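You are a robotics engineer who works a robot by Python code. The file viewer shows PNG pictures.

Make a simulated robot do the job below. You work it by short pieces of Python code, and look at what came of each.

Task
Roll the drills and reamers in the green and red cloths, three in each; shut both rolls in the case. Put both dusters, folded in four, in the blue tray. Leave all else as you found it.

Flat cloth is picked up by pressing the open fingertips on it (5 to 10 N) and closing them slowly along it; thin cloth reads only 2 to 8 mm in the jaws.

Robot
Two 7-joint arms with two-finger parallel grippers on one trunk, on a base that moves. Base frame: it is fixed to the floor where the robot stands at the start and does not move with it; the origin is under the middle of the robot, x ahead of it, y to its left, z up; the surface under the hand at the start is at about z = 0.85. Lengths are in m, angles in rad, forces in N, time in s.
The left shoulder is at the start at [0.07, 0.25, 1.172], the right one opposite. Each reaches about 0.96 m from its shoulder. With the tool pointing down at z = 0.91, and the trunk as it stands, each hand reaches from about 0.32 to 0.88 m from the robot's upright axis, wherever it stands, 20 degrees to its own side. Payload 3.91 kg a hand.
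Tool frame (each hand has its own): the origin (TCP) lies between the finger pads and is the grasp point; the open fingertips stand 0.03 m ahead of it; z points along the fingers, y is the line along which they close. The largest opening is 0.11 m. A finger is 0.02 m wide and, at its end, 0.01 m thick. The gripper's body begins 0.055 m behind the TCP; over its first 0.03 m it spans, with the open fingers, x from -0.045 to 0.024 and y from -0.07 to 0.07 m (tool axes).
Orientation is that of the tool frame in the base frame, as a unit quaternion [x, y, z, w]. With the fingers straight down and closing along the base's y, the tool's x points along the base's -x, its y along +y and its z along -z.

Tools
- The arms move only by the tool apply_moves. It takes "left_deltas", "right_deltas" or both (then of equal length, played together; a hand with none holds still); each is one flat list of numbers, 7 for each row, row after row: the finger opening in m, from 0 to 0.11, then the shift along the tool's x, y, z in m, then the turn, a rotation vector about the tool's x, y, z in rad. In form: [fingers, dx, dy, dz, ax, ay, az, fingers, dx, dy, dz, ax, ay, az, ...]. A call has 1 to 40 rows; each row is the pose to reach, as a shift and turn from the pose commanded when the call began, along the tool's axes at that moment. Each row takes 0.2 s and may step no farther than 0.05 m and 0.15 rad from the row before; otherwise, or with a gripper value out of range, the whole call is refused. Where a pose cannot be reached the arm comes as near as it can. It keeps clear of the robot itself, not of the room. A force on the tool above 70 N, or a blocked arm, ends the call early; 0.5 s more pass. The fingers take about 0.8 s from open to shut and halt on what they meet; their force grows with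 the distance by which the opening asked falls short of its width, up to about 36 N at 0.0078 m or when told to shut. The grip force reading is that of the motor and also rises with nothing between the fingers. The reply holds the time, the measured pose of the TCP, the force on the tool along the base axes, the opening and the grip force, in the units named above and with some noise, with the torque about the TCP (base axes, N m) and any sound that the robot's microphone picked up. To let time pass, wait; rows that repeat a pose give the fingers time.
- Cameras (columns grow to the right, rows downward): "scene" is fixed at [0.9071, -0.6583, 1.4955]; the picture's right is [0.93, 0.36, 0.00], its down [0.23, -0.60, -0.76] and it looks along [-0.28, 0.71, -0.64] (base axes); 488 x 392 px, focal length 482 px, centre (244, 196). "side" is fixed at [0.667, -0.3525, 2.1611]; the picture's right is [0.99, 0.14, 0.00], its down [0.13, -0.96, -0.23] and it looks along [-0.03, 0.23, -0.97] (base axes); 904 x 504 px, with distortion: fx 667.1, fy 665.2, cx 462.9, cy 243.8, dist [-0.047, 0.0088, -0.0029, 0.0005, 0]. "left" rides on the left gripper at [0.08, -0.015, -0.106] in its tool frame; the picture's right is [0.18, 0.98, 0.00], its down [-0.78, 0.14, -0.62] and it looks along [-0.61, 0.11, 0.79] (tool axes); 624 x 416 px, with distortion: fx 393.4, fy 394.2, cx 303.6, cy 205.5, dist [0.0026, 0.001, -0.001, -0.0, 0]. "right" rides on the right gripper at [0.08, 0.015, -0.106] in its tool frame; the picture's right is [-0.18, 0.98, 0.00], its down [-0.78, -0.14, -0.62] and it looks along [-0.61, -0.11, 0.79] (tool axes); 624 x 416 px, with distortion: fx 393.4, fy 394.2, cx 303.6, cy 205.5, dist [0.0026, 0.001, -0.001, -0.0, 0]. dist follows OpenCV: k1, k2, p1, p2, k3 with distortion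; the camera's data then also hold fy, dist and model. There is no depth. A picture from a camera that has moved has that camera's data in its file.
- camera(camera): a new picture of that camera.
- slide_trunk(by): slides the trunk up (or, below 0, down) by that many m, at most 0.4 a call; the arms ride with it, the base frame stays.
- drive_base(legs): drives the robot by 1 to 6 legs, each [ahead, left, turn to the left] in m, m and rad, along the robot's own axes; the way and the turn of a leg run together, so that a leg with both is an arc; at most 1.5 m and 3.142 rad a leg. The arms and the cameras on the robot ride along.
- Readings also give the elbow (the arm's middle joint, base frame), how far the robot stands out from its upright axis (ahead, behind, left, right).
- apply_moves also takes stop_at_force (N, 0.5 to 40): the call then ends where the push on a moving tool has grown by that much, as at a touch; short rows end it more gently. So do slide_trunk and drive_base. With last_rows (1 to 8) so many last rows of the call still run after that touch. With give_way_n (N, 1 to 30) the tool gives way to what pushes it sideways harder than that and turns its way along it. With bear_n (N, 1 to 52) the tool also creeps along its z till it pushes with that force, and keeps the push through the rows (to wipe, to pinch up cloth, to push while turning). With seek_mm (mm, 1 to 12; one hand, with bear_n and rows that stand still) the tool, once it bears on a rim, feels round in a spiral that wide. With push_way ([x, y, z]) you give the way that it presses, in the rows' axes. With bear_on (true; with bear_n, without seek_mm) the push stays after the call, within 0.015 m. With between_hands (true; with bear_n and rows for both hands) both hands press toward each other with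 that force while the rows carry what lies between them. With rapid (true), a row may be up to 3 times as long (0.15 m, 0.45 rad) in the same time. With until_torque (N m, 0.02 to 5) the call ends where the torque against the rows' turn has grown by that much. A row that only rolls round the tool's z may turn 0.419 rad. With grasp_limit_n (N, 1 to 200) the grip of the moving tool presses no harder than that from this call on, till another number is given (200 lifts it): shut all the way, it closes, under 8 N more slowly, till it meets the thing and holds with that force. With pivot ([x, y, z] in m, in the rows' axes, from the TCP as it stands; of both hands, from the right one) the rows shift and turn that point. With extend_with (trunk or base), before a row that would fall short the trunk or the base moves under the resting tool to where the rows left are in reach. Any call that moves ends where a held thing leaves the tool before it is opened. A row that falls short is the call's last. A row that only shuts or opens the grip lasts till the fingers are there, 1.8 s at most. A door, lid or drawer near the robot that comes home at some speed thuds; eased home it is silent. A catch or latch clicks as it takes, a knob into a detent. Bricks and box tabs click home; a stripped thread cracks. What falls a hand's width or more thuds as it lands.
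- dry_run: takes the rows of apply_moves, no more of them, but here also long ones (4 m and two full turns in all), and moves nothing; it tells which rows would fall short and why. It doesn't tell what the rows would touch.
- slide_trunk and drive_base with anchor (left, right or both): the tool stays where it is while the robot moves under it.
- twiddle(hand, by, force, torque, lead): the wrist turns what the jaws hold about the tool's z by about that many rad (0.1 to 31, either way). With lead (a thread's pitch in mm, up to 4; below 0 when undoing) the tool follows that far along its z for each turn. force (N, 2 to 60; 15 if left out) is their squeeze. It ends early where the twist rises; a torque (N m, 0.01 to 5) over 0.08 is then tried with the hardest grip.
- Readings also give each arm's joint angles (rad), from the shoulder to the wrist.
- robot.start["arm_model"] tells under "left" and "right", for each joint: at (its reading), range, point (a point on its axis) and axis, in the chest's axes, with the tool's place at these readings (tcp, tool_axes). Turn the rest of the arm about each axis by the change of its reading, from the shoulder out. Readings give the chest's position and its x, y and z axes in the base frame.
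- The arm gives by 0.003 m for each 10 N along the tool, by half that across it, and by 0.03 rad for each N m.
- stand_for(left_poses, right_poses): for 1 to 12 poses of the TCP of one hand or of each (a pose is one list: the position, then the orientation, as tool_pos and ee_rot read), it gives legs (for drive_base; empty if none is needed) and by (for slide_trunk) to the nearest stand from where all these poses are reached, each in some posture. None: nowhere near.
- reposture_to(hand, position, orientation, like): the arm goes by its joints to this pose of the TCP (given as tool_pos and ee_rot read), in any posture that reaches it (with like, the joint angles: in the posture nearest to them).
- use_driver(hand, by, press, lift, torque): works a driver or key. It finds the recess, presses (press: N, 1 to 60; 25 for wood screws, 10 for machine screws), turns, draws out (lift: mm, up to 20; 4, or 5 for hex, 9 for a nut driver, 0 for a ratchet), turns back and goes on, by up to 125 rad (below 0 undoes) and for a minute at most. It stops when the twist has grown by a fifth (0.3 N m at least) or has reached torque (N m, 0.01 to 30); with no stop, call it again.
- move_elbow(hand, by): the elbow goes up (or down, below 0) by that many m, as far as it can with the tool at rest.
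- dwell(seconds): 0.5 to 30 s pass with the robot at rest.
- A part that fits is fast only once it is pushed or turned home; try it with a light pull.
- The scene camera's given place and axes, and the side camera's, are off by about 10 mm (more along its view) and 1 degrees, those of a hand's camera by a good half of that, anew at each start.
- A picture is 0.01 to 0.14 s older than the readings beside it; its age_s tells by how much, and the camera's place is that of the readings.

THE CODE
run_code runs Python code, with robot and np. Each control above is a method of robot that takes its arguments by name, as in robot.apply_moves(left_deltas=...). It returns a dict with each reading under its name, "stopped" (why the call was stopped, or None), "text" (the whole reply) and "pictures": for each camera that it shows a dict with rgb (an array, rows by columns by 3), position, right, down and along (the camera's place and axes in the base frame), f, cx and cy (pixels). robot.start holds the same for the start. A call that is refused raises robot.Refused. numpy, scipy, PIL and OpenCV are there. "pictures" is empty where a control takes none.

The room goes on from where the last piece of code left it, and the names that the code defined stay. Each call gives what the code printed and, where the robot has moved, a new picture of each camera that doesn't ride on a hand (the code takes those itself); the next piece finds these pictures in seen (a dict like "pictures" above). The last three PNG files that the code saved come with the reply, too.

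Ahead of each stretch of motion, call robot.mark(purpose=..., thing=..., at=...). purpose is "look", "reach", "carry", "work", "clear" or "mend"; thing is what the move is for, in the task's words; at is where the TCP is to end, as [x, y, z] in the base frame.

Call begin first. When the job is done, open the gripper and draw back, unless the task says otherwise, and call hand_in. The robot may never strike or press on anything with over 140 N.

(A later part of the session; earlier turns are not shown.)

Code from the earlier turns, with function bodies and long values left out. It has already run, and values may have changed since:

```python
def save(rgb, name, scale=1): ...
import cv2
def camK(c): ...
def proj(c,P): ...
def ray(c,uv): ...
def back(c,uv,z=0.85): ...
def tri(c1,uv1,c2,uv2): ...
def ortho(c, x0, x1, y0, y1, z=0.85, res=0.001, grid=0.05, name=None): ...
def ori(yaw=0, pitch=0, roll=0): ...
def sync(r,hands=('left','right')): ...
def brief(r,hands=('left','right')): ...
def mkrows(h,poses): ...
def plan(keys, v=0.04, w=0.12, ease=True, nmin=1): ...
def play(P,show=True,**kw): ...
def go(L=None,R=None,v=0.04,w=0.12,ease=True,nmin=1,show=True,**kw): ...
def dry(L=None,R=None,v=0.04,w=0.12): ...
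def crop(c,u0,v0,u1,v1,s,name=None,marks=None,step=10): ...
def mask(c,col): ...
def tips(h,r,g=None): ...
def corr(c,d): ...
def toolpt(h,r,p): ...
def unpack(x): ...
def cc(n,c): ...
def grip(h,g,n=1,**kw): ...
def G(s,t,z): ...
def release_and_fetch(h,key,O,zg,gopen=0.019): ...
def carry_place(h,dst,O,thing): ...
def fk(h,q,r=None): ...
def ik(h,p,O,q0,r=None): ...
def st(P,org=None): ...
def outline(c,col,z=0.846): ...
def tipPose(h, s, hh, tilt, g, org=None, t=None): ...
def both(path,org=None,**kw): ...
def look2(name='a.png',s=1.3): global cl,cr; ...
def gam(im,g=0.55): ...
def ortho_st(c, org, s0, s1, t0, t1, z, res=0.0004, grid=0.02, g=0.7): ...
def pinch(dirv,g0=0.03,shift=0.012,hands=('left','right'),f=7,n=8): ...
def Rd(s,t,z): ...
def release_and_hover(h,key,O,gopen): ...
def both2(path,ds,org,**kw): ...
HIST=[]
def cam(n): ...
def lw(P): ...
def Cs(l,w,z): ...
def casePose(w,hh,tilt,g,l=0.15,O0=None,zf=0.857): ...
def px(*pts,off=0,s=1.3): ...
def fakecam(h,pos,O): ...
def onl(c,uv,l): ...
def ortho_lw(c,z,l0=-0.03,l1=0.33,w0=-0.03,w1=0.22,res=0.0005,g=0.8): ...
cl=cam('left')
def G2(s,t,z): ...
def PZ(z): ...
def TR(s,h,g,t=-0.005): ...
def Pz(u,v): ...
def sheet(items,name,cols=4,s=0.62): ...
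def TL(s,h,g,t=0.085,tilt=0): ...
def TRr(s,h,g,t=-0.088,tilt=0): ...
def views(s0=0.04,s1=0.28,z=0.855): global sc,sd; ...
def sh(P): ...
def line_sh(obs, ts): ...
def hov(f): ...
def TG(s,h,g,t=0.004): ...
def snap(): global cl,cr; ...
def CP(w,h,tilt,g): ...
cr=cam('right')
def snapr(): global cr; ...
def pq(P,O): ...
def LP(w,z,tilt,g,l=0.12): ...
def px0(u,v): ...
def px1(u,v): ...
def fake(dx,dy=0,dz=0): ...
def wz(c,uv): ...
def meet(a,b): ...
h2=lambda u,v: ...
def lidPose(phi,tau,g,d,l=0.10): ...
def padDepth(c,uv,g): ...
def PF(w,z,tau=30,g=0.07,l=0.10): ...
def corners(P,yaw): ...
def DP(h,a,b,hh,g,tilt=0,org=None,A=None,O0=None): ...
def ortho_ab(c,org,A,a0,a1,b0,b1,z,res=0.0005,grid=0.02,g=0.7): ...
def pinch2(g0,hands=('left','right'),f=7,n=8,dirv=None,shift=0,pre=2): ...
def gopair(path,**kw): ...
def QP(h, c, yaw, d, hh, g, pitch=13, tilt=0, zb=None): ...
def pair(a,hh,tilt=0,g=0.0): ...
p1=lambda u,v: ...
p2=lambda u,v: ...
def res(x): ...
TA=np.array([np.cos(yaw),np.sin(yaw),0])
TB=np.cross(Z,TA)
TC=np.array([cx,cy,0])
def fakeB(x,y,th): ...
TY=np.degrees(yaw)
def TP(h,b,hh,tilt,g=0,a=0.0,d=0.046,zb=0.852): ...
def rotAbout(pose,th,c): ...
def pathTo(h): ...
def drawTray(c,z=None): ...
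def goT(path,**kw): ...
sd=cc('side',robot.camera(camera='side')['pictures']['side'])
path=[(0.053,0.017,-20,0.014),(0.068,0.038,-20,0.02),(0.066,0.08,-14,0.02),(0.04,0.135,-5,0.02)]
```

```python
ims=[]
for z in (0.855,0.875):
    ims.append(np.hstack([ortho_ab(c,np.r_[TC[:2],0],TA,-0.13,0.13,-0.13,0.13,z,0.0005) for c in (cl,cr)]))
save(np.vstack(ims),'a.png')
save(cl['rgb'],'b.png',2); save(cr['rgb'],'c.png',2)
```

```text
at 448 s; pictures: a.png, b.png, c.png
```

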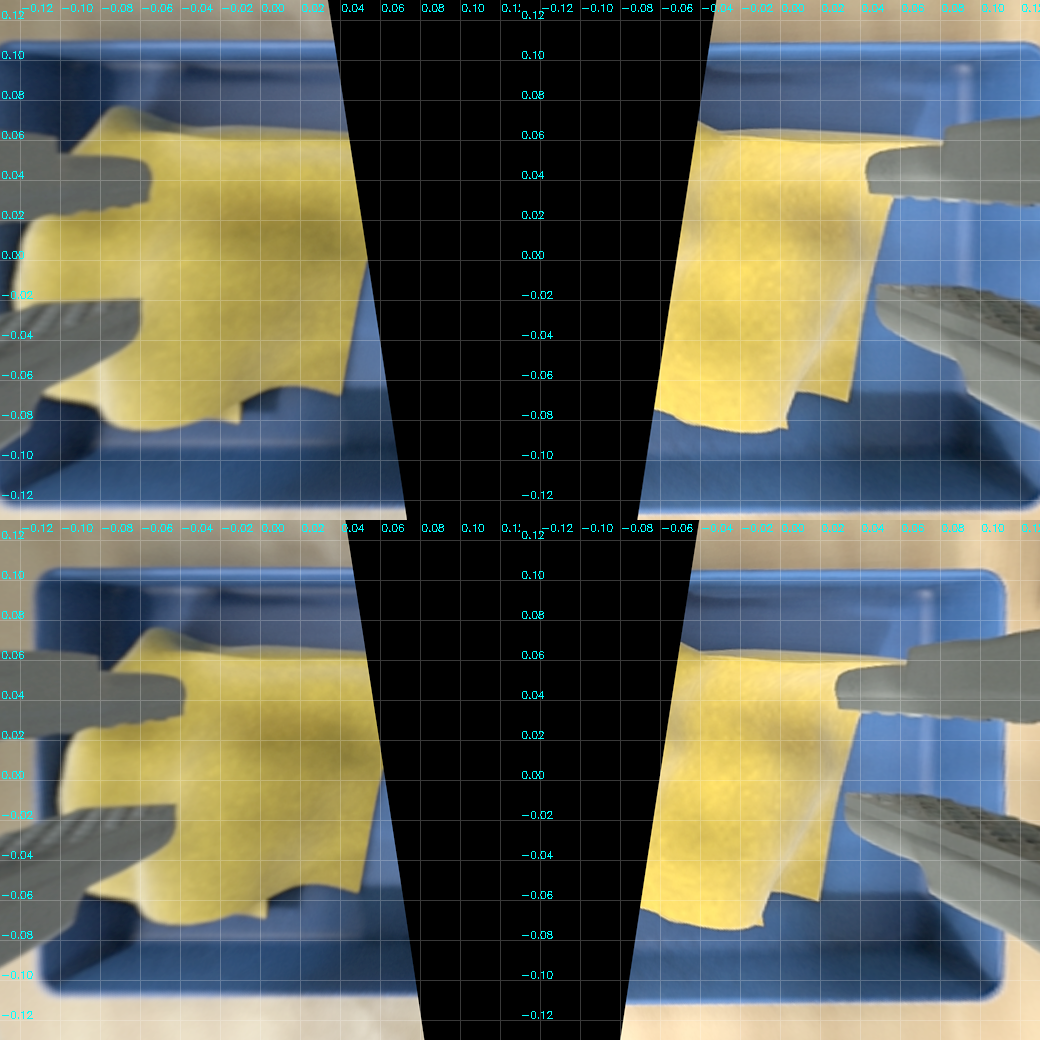

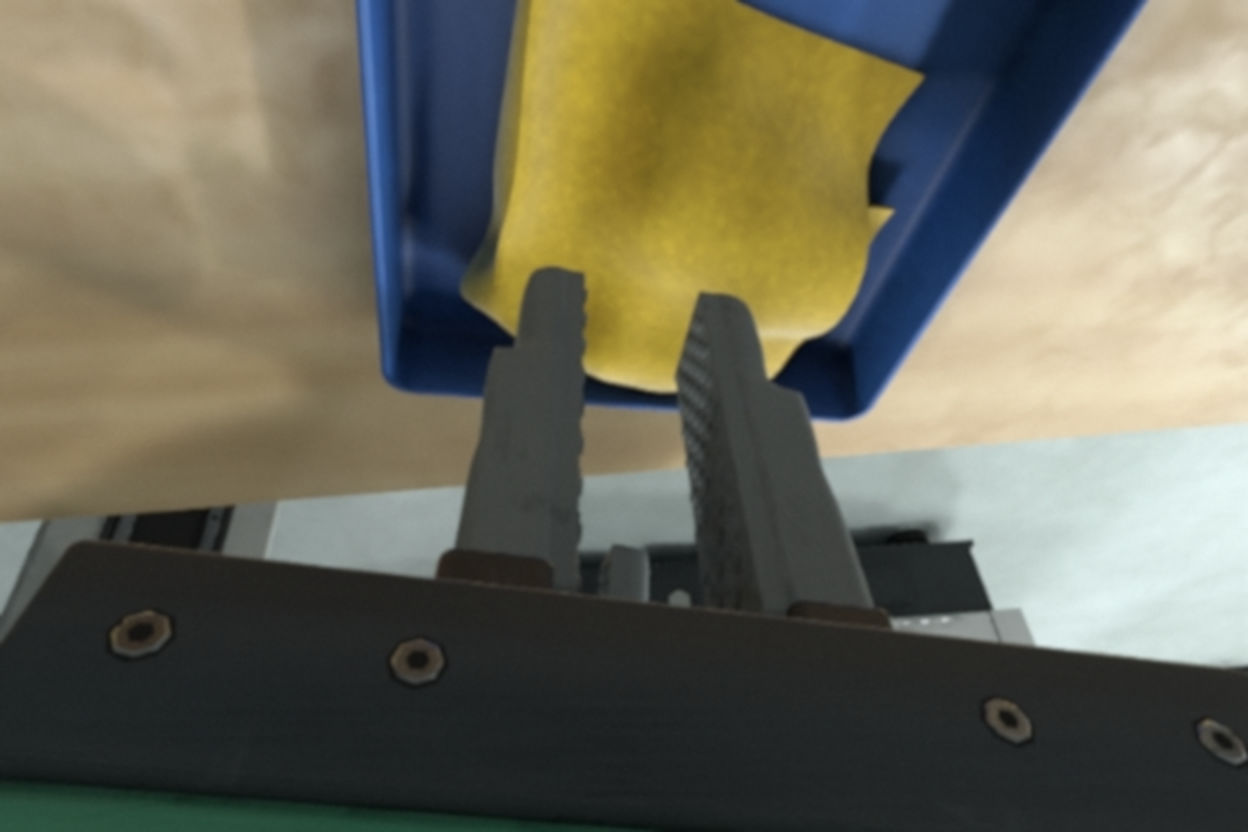

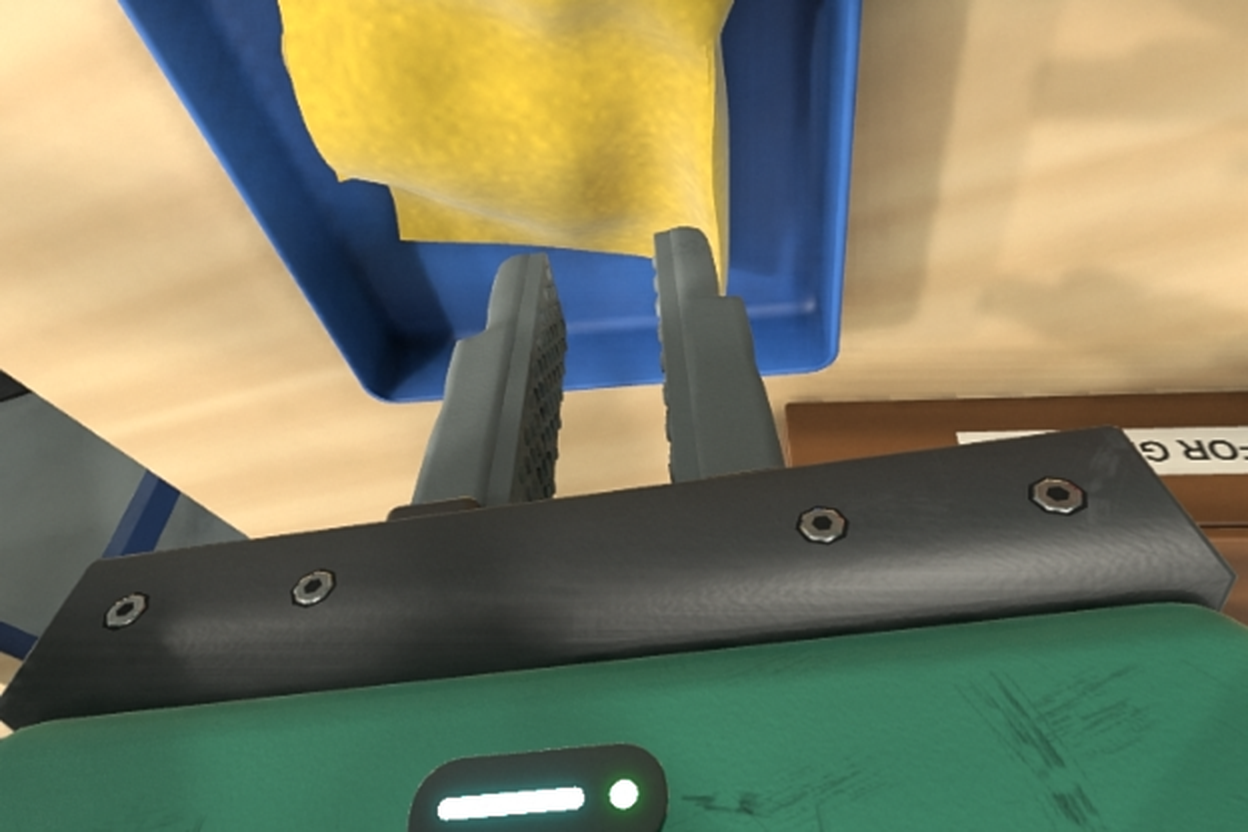

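```python
L=[QP('left',TC-0.0*TB,TY,0.135,0.125,0.03,8,0,zb=0.852)]; R=[QP('right',TC-0.0*TB,TY,0.135,0.125,0.03,8,0,zb=0.852)]
dry(L=L,R=R)
robot.mark(purpose='clear',thing='yellow duster',at=L[0][0].round(3).tolist())
r=go(L=L,R=R,v=0.03)
cl0,cr0=cl,cr
look2('a.png')
save(gam(cl['rgb'],0.8)[0:300,100:520],'b.png',3); save(cr['rgb'][0:300,100:520],'c.png',3)
```

```text
3 rows: every row is in reach
t=450.8 stopped=None
 left pos=[0.6352, -0.7718, 1.0058] F=[0.0, -0.3, -0.1] open=0.0312 gf=0.1 q=[1.65, 0.24, -1.63, 1.24, 1.79, -1.56, -1.66]
 right pos=[0.3707, -0.6835, 1.0093] F=[1.1, 0.2, -0.2] open=0.0304 gf=0.0 q=[1.52, 0.72, -1.43, 2.34, -1.65, 1.62, -2.01]
 left joints allow a turn about the tool's z of: [1.222, -5.061] | right joints allow a turn about the tool's z of: [5.061, -0.873]
at 451 s; pictures: scene, side, a.png, b.png, c.png
```

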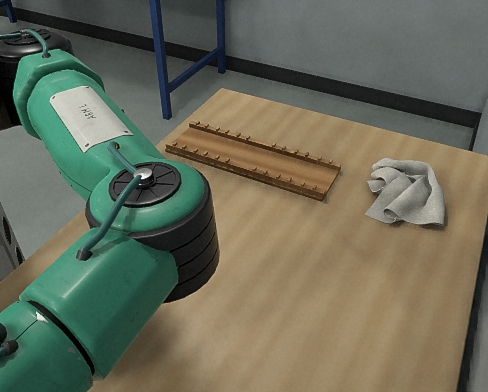

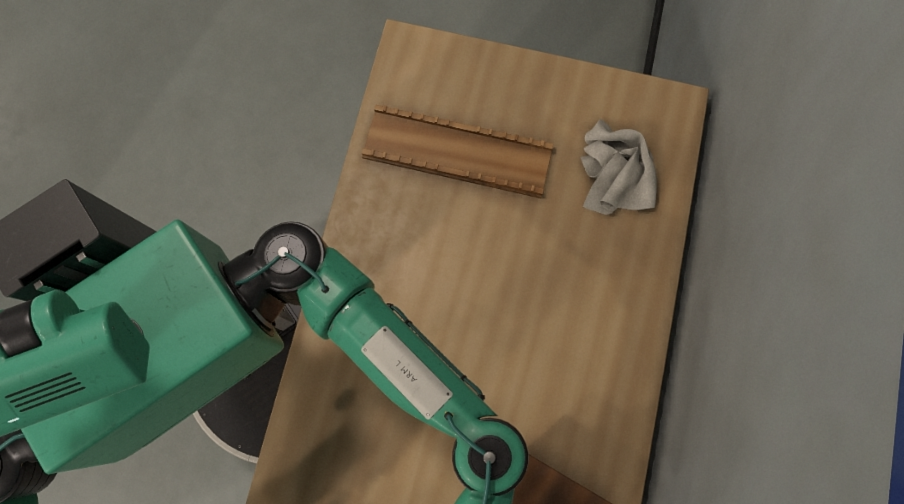

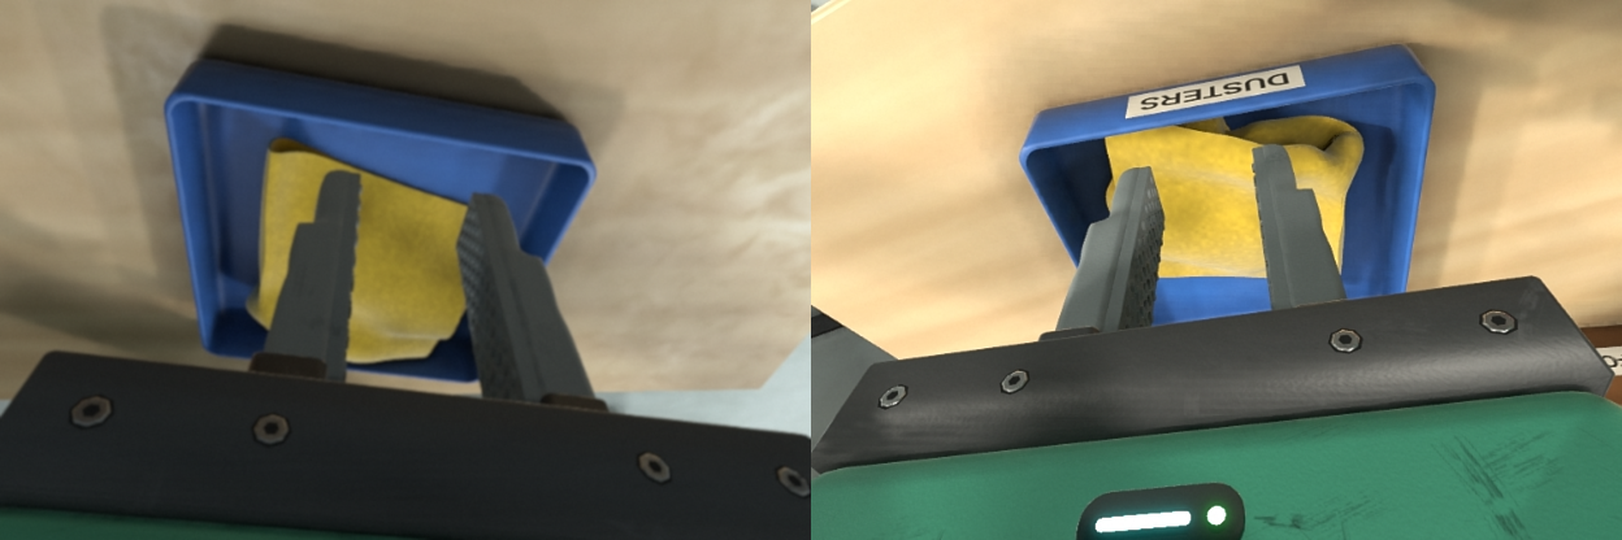

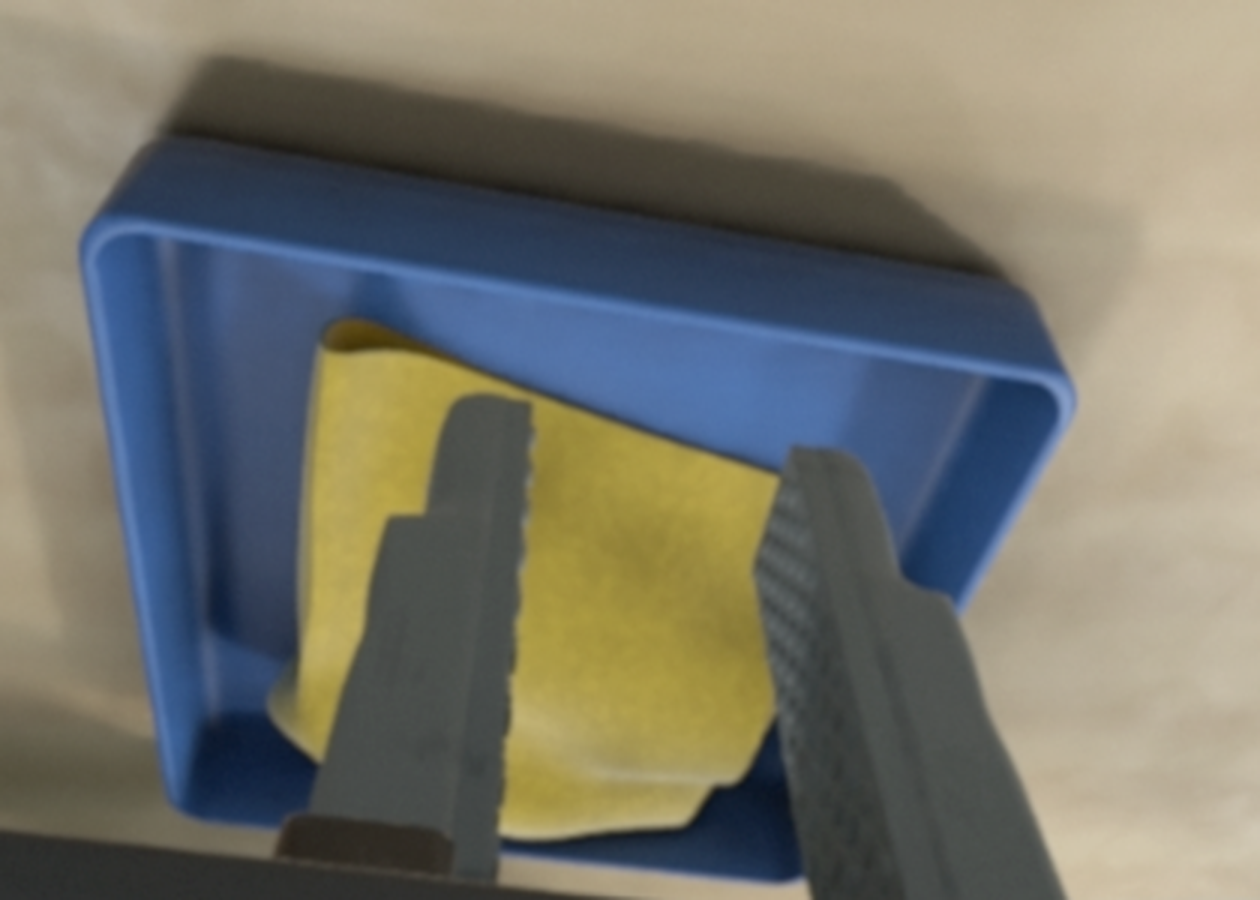

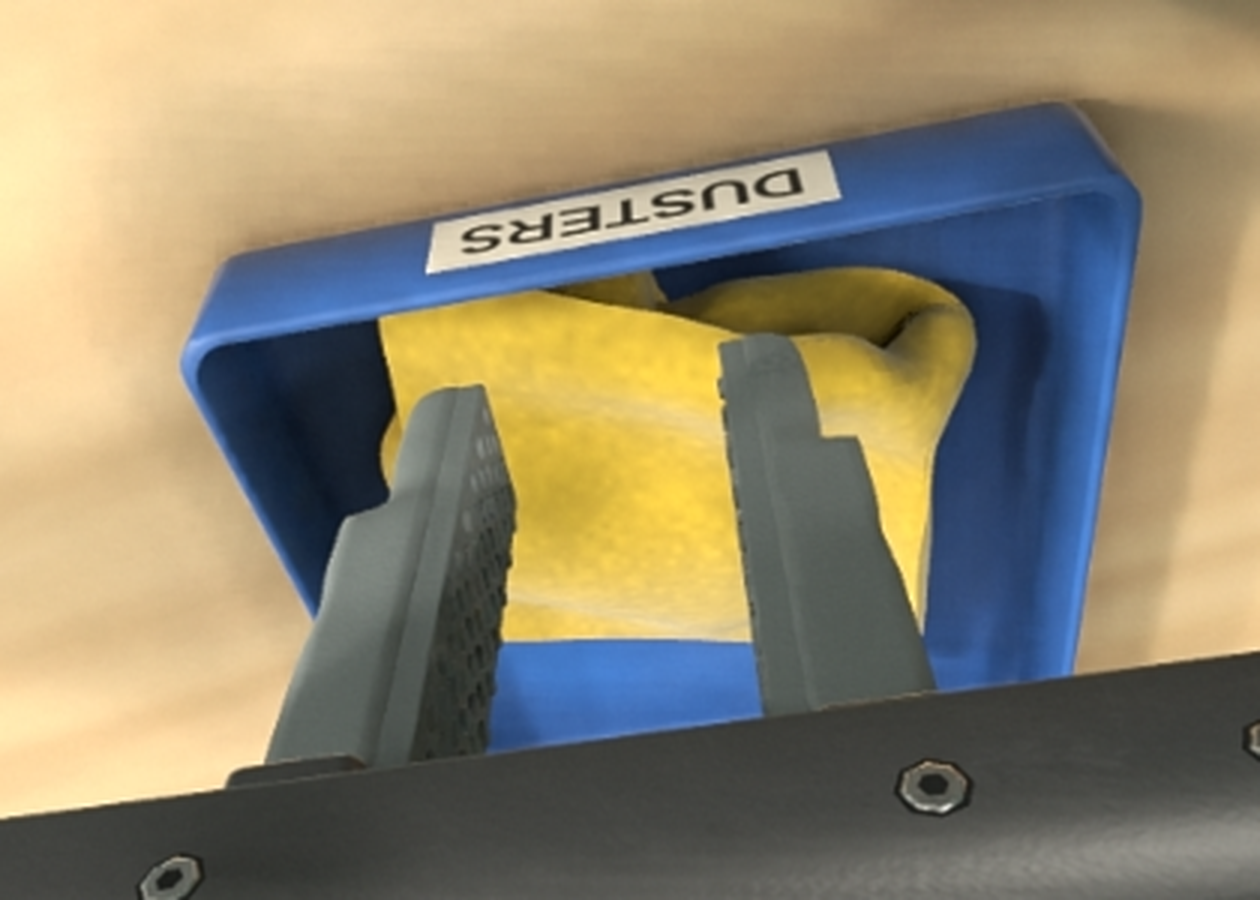

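```python
print([(i,h[0],round(h[1],1)) for i,h in enumerate(HIST)][-22:])
H=HIST[-18:-6]
rows=[np.hstack([gam(H[i][2]['rgb'],0.8),gam(H[i+1][2]['rgb'],0.8)]) for i in range(0,12,2)]
save(np.vstack(rows[:3]),'a.png'); save(np.vstack(rows[3:]),'b.png')
```

```text
[(151, 'left', 412.1), (152, 'right', 412.1), (153, 'left', 417.8), (154, 'right', 417.8), (155, 'left', 426.9), (156, 'right', 426.9), (157, 'left', 428.5), (158, 'right', 428.5), (159, 'left', 434.0), (160, 'right', 434.0), (161, 'left', 436.9), (162, 'right', 436.9), (163, 'left', 441.8), (164, 'right', 441.8), (165, 'left', 445.0), (166, 'right', 445.0), (167, 'left', 445.0), (168, 'right', 445.0), (169, 'left', 448.4), (170, 'right', 448.4), (171, 'left', 450.8), (172, 'right', 450.8)]
at 451 s; pictures: a.png, b.png
```

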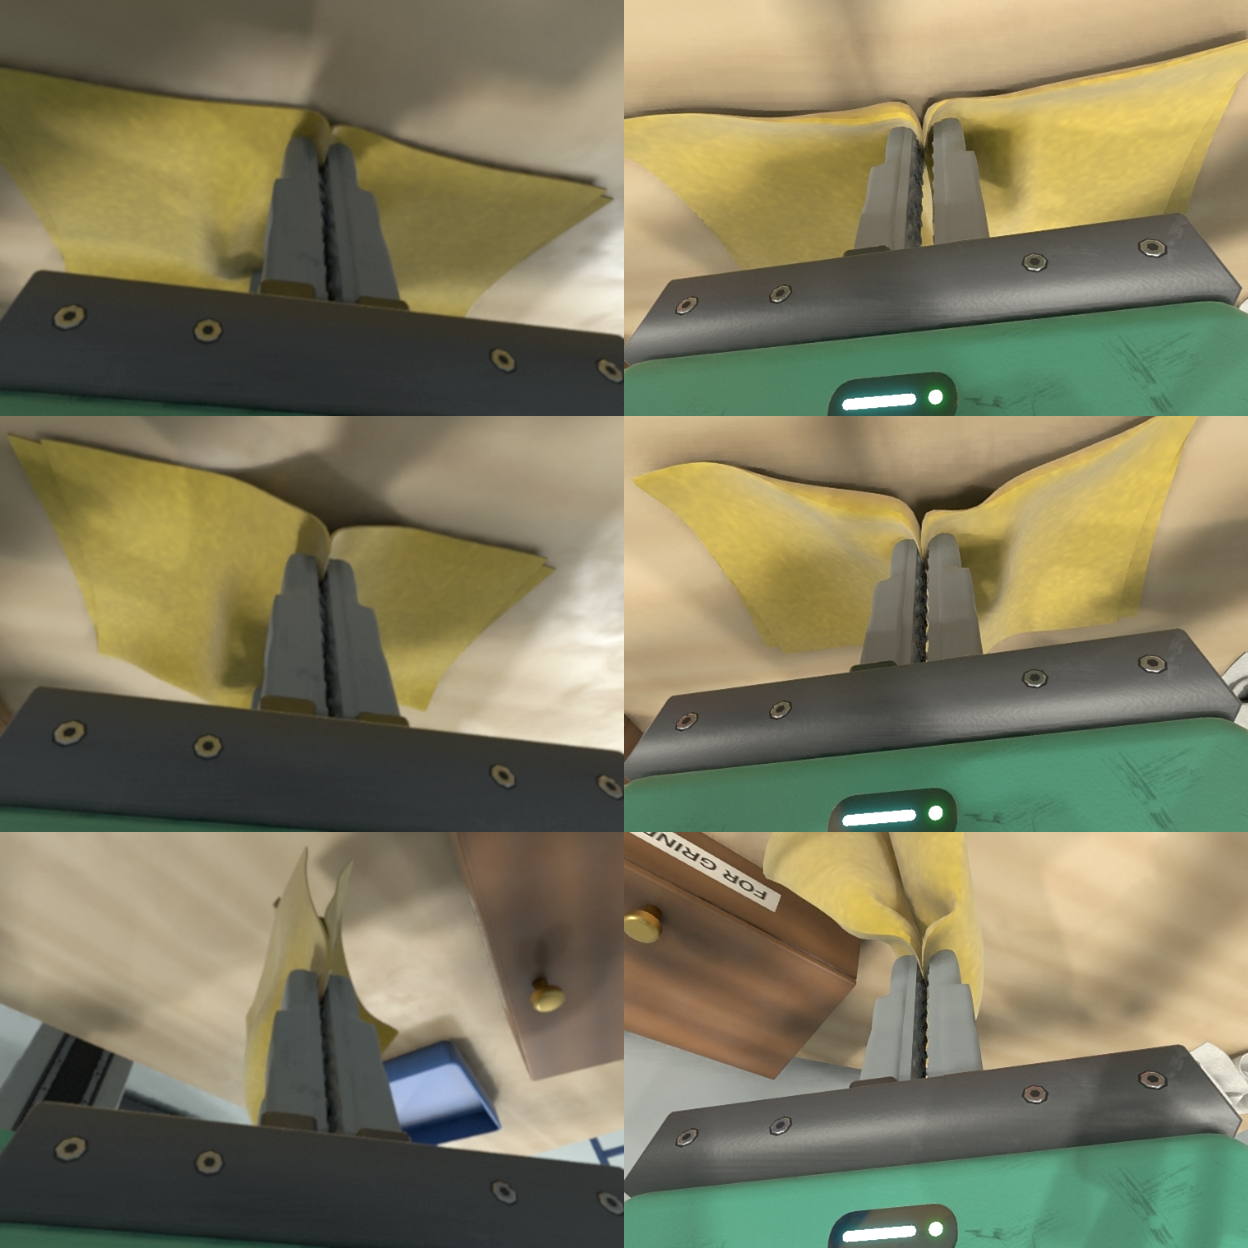

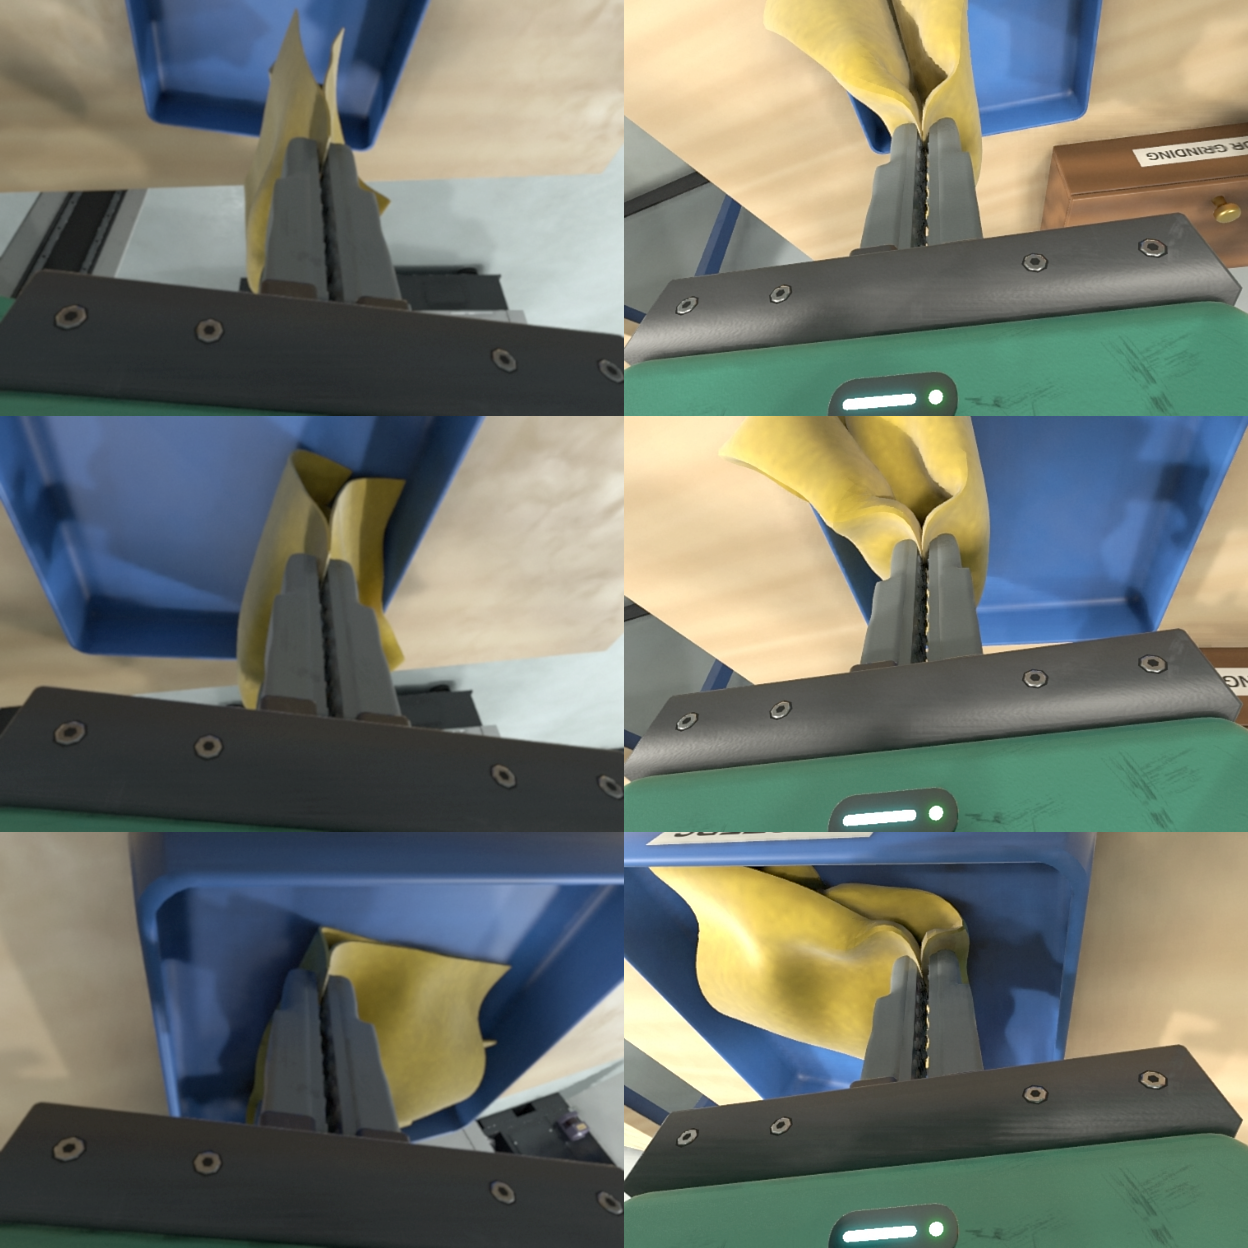

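```python
c445l,c445r=HIST[167][2],HIST[168][2]
def ab(P):
    P=np.atleast_2d(P); d=P[:,:3]-np.r_[TC[:2],0]
    return np.c_[d@TA,d@TB,P[:,2:]].round(4)
def crop(c,u0,v0,u1,v1,s=6,g=0.8,step=10):
    im=cv2.resize(np.ascontiguousarray(gam(c['rgb'],g)[v0:v1,u0:u1]).astype(np.uint8),None,fx=s,fy=s,interpolation=cv2.INTER_CUBIC)
    for u in range((u0//step+1)*step,u1,step):
        x=int((u-u0+0.5)*s); cv2.line(im,(x,0),(x,6),(255,0,0),1)
        if u%(2*step)==0: cv2.putText(im,str(u),(x-10,17),0,0.36,(255,60,60),1)
    for v in range((v0//step+1)*step,v1,step):
        y=int((v-v0+0.5)*s); cv2.line(im,(0,y),(6,y),(255,0,0),1)
        if v%(2*step)==0: cv2.putText(im,str(v),(8,y+4),0,0.36,(255,60,60),1)
    return im
save(np.hstack([crop(cl0,340,10,480,210,4),crop(c445l,400,110,540,310,4)]),'a.png')
save(np.hstack([crop(cr0,120,0,260,140,4),crop(c445r,10,20,150,160,4)]),'b.png')
print('T far', ab(tri(cl0,[(461.5,36.5)],c445l,[(510,135)])), ab(tri(cl0,[(461.5,36.5)],cr0,[(200,119.5)])))
print('peek', ab(tri(cl0,[(446,104)],c445l,[(496,211)])), ab(tri(cl0,[(446,104)],cr0,[(170,90.5)])))
print('near', ab(tri(cl0,[(386,189)],cl,[(330,276)])))
```

```text
T far [[ 0.0371 -0.0682  0.851   0.0038]] [[ 0.0376 -0.072   0.8487  0.003 ]]
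peek [[-1.000e-04 -6.930e-02  8.721e-01  3.000e-03]] [[-0.0034 -0.0756  0.8659  0.0029]]
near [[-0.0965 -0.0617  0.8661  0.0009]]
at 451 s; pictures: a.png, b.png
```

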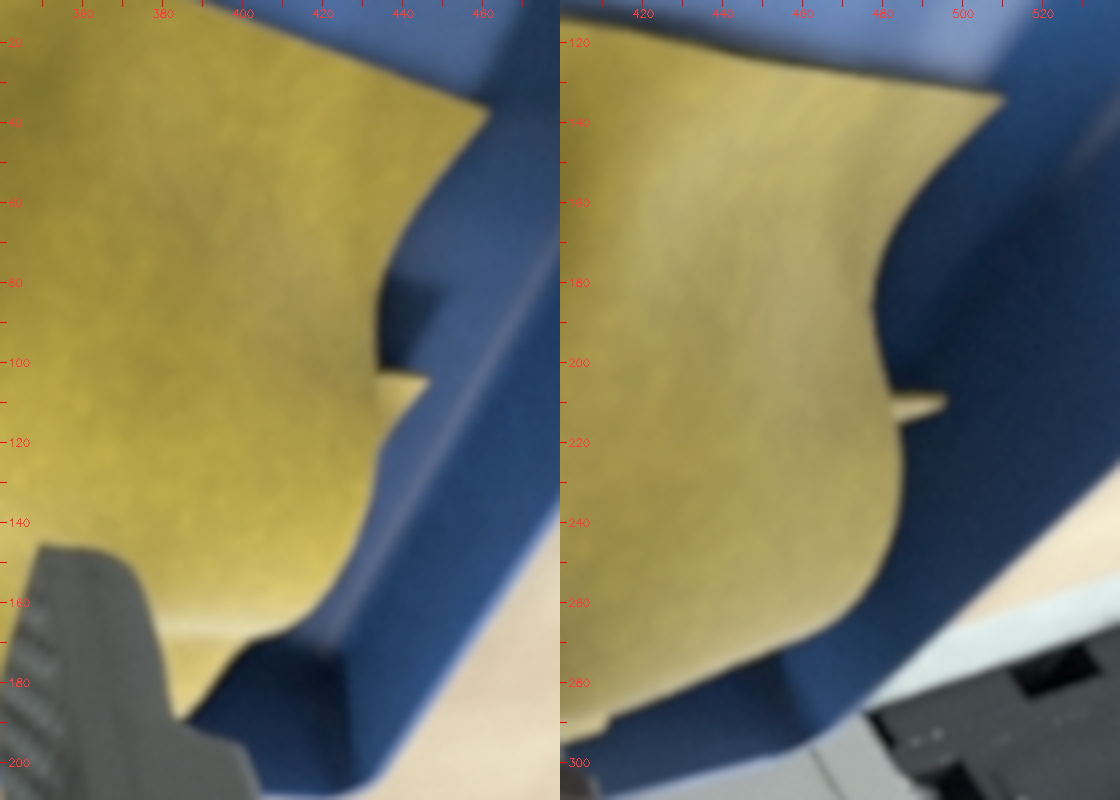

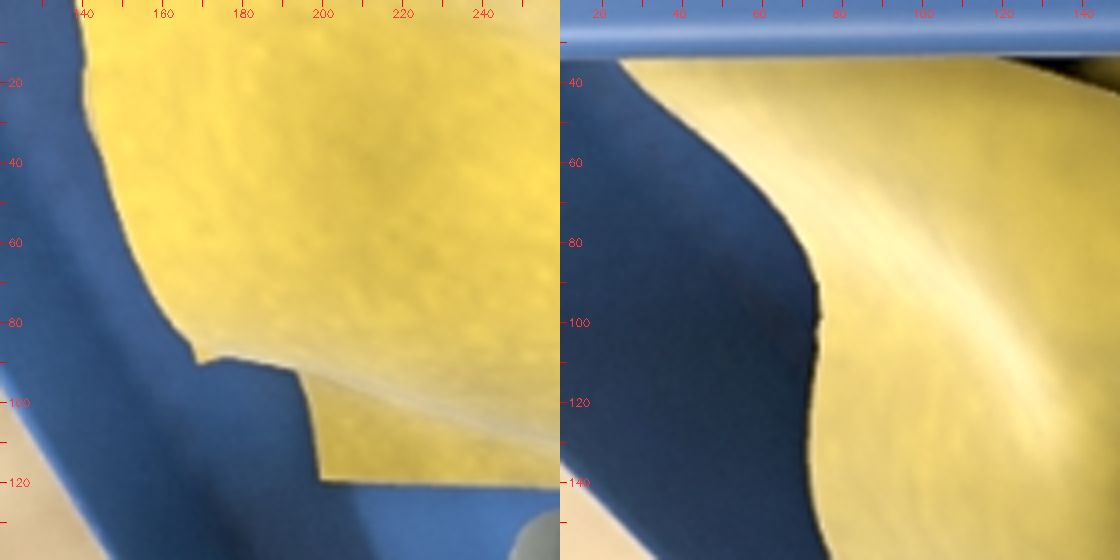

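```python
def HP(h,a,b,hh,g=0.0,tilt=0,pitch=12,zb=0.852):
    return QP(h,TC+a*TA+b*TB,TY,0,hh,g,pitch,tilt,zb=zb)
save(np.vstack([np.hstack([ortho_ab(c,np.r_[TC[:2],0],TA,-0.13,0.13,-0.13,0.13,z,0.0005) for c in (cl,cr)]) for z in (0.884,0.86)]),'a.png')
L=[HP('left',0.04,-0.041,0.06,0.034),HP('left',0.028,-0.041,0.01,0.034),HP('left',0.04,0.02,0.1),HP('left',0.06,-0.06,0.27),HP('left',0.06,0.075,0.1),HP('left',0.06,-0.022,0.015,0,25)]
R=[HP('right',-0.075,-0.04,0.06,0.034),HP('right',-0.069,-0.04,0.01,0.034),HP('right',-0.06,0.02,0.1),HP('right',-0.046,-0.06,0.27),HP('right',-0.046,0.075,0.1),HP('right',-0.046,-0.022,0.015,0,25)]
r=dry(L=L,R=R)
```

```text
27 rows: every row is in reach
at 451 s; pictures: scene, side, a.png
```

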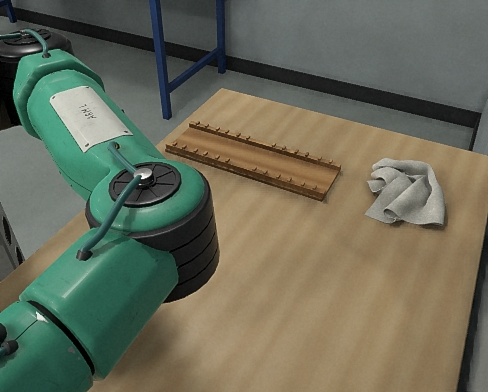

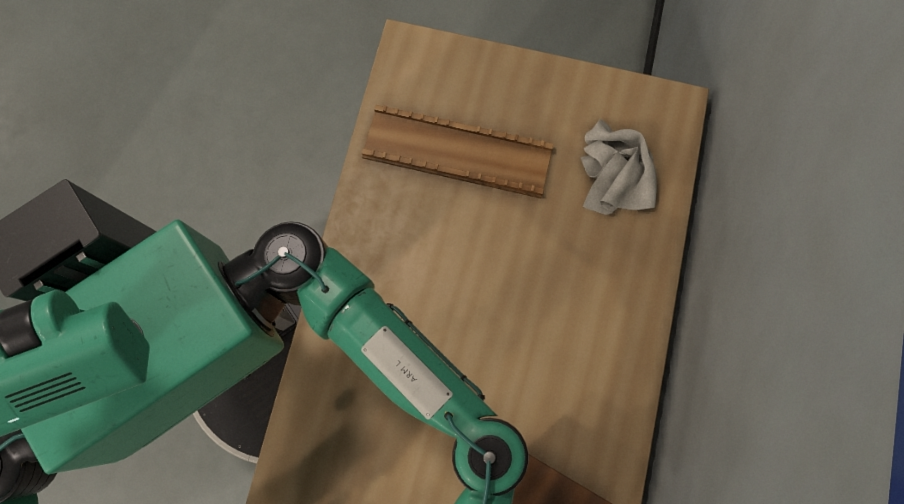

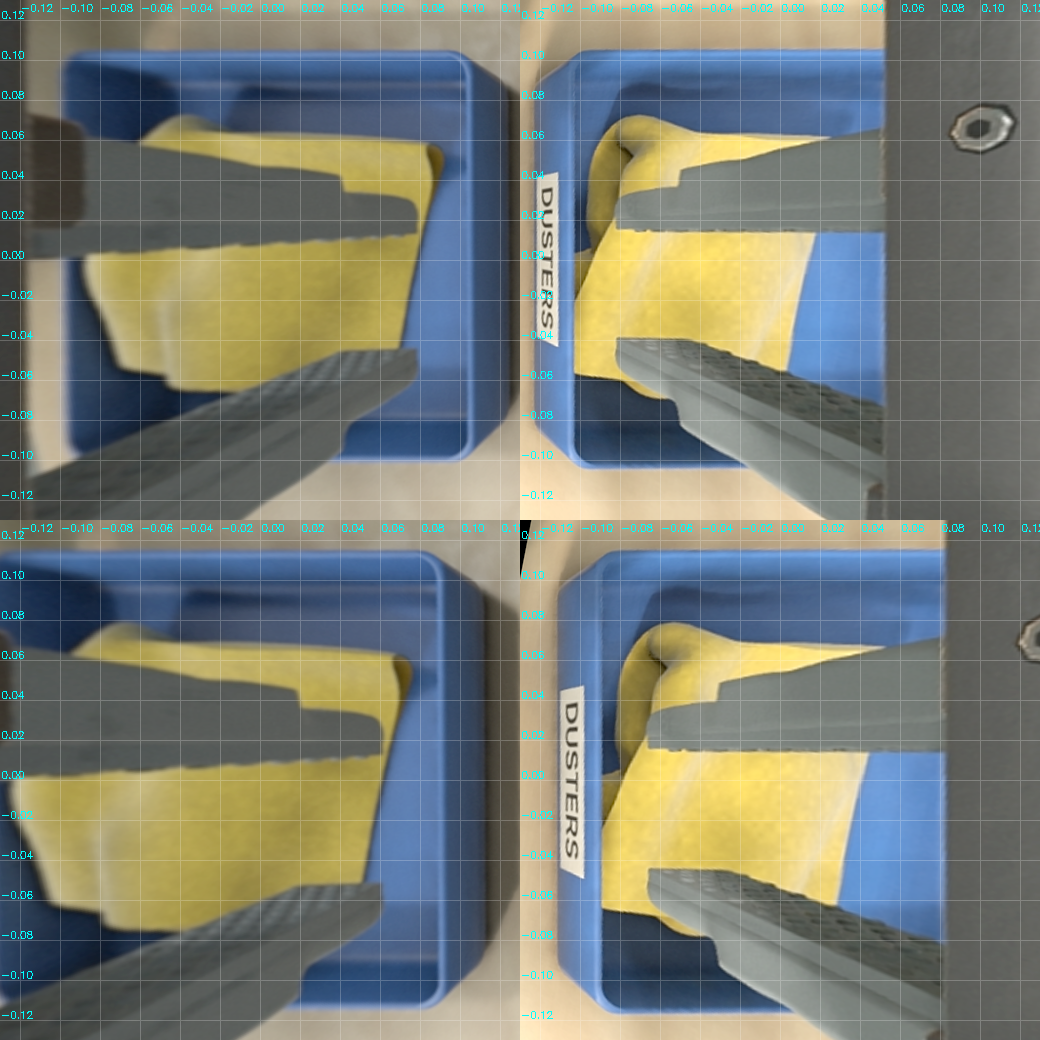

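```python
L=[HP('left',0.06,-0.03,0.085,0.034),HP('left',0.027,-0.042,0.038,0.034)]
R=[HP('right',-0.088,-0.03,0.085,0.034),HP('right',-0.070,-0.042,0.038,0.034)]
robot.mark(purpose='mend',thing='yellow duster',at=HP('left',0.027,-0.042,0.0)[0].round(3).tolist())
r=go(L=L,R=R,v=[0.03,0.022])
look2('a.png')
save(np.hstack([ortho_ab(c,np.r_[TC[:2],0],TA,-0.13,0.13,-0.13,0.13,z,0.0004) for c,z in ((cl,0.853),(cr,0.866))]),'b.png')
```

```text
t=452.7 stopped=None
 left pos=[0.5211, -0.7782, 0.9192] F=[-0.4, -0.2, 0.1] open=0.0341 gf=0.1 q=[1.53, 0.13, -1.68, 1.34, 1.76, -1.42, -1.47]
 right pos=[0.4171, -0.7432, 0.9228] F=[1.3, 0.3, -0.5] open=0.0334 gf=0.1 q=[1.38, 0.74, -1.53, 2.16, -1.91, 1.45, -2.2]
 left joints allow a turn about the tool's z of: [1.396, -4.887] | right joints allow a turn about the tool's z of: [5.411, -0.873]
at 453 s; pictures: scene, side, a.png, b.png
```

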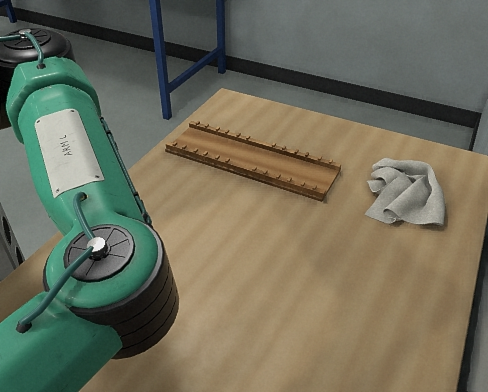

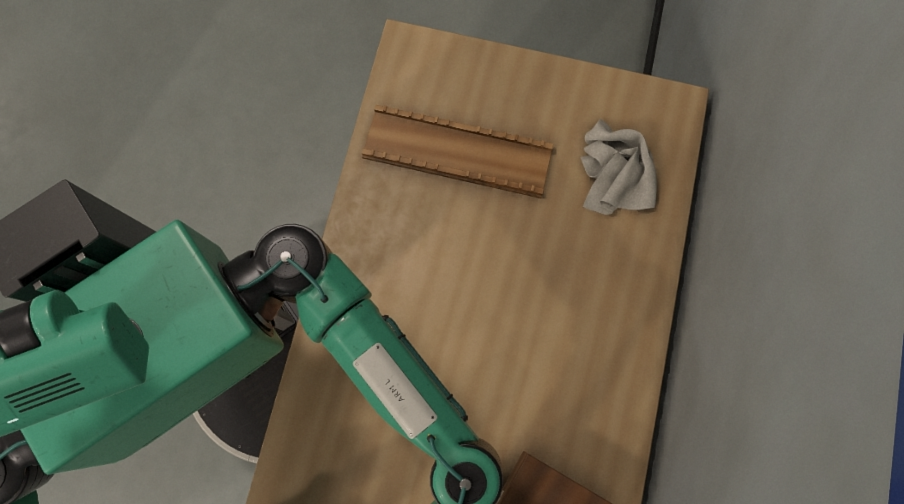

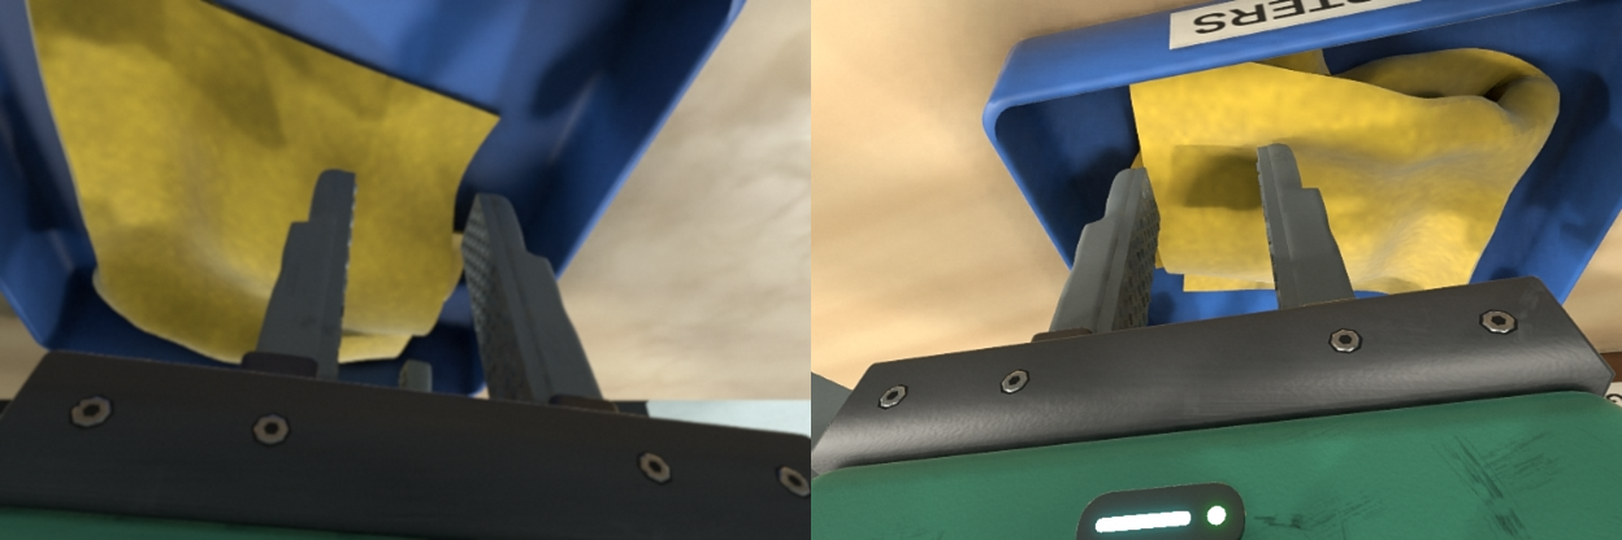

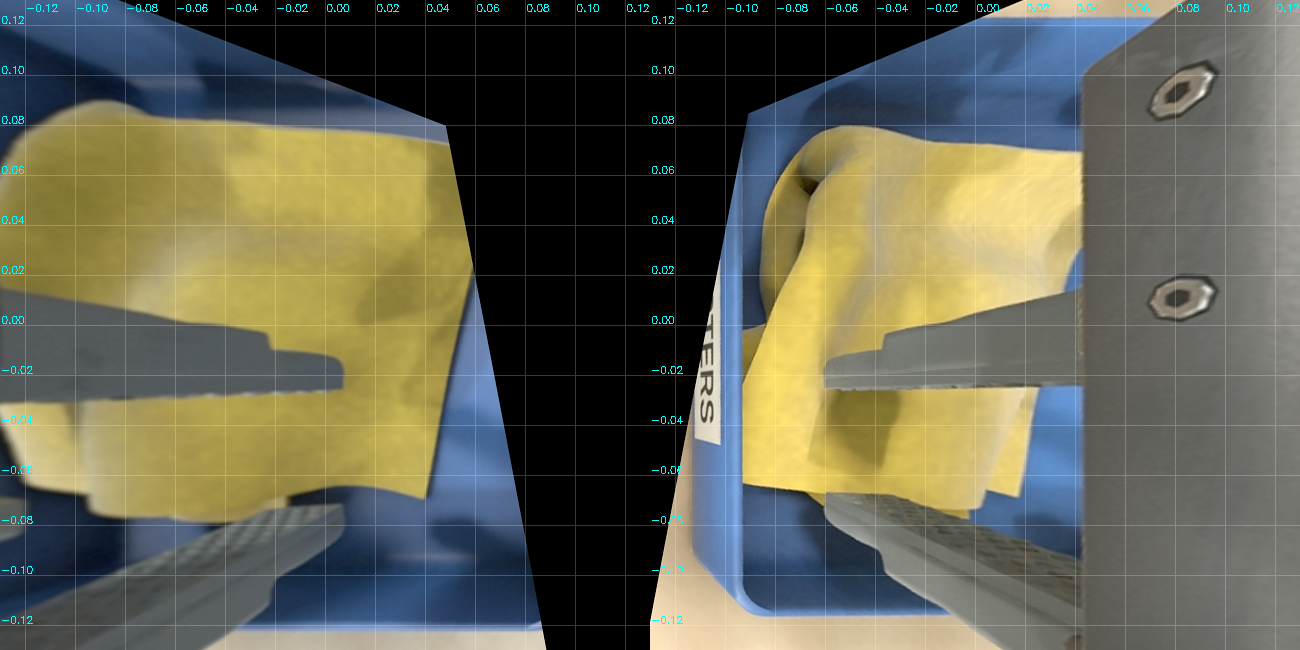

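```python
save(crop(cr,190,40,450,250,5,g=1.0),'a.png'); save(crop(cl,240,70,420,300,5,g=0.7),'b.png')
crm=HIST[172][2]
save(np.hstack([crop(crm,190,80,310,240,5,g=1.0),crop(cr0,110,0,230,160,5,g=1.0)]),'c.png')
```

```text
at 453 s; pictures: a.png, b.png, c.png
```

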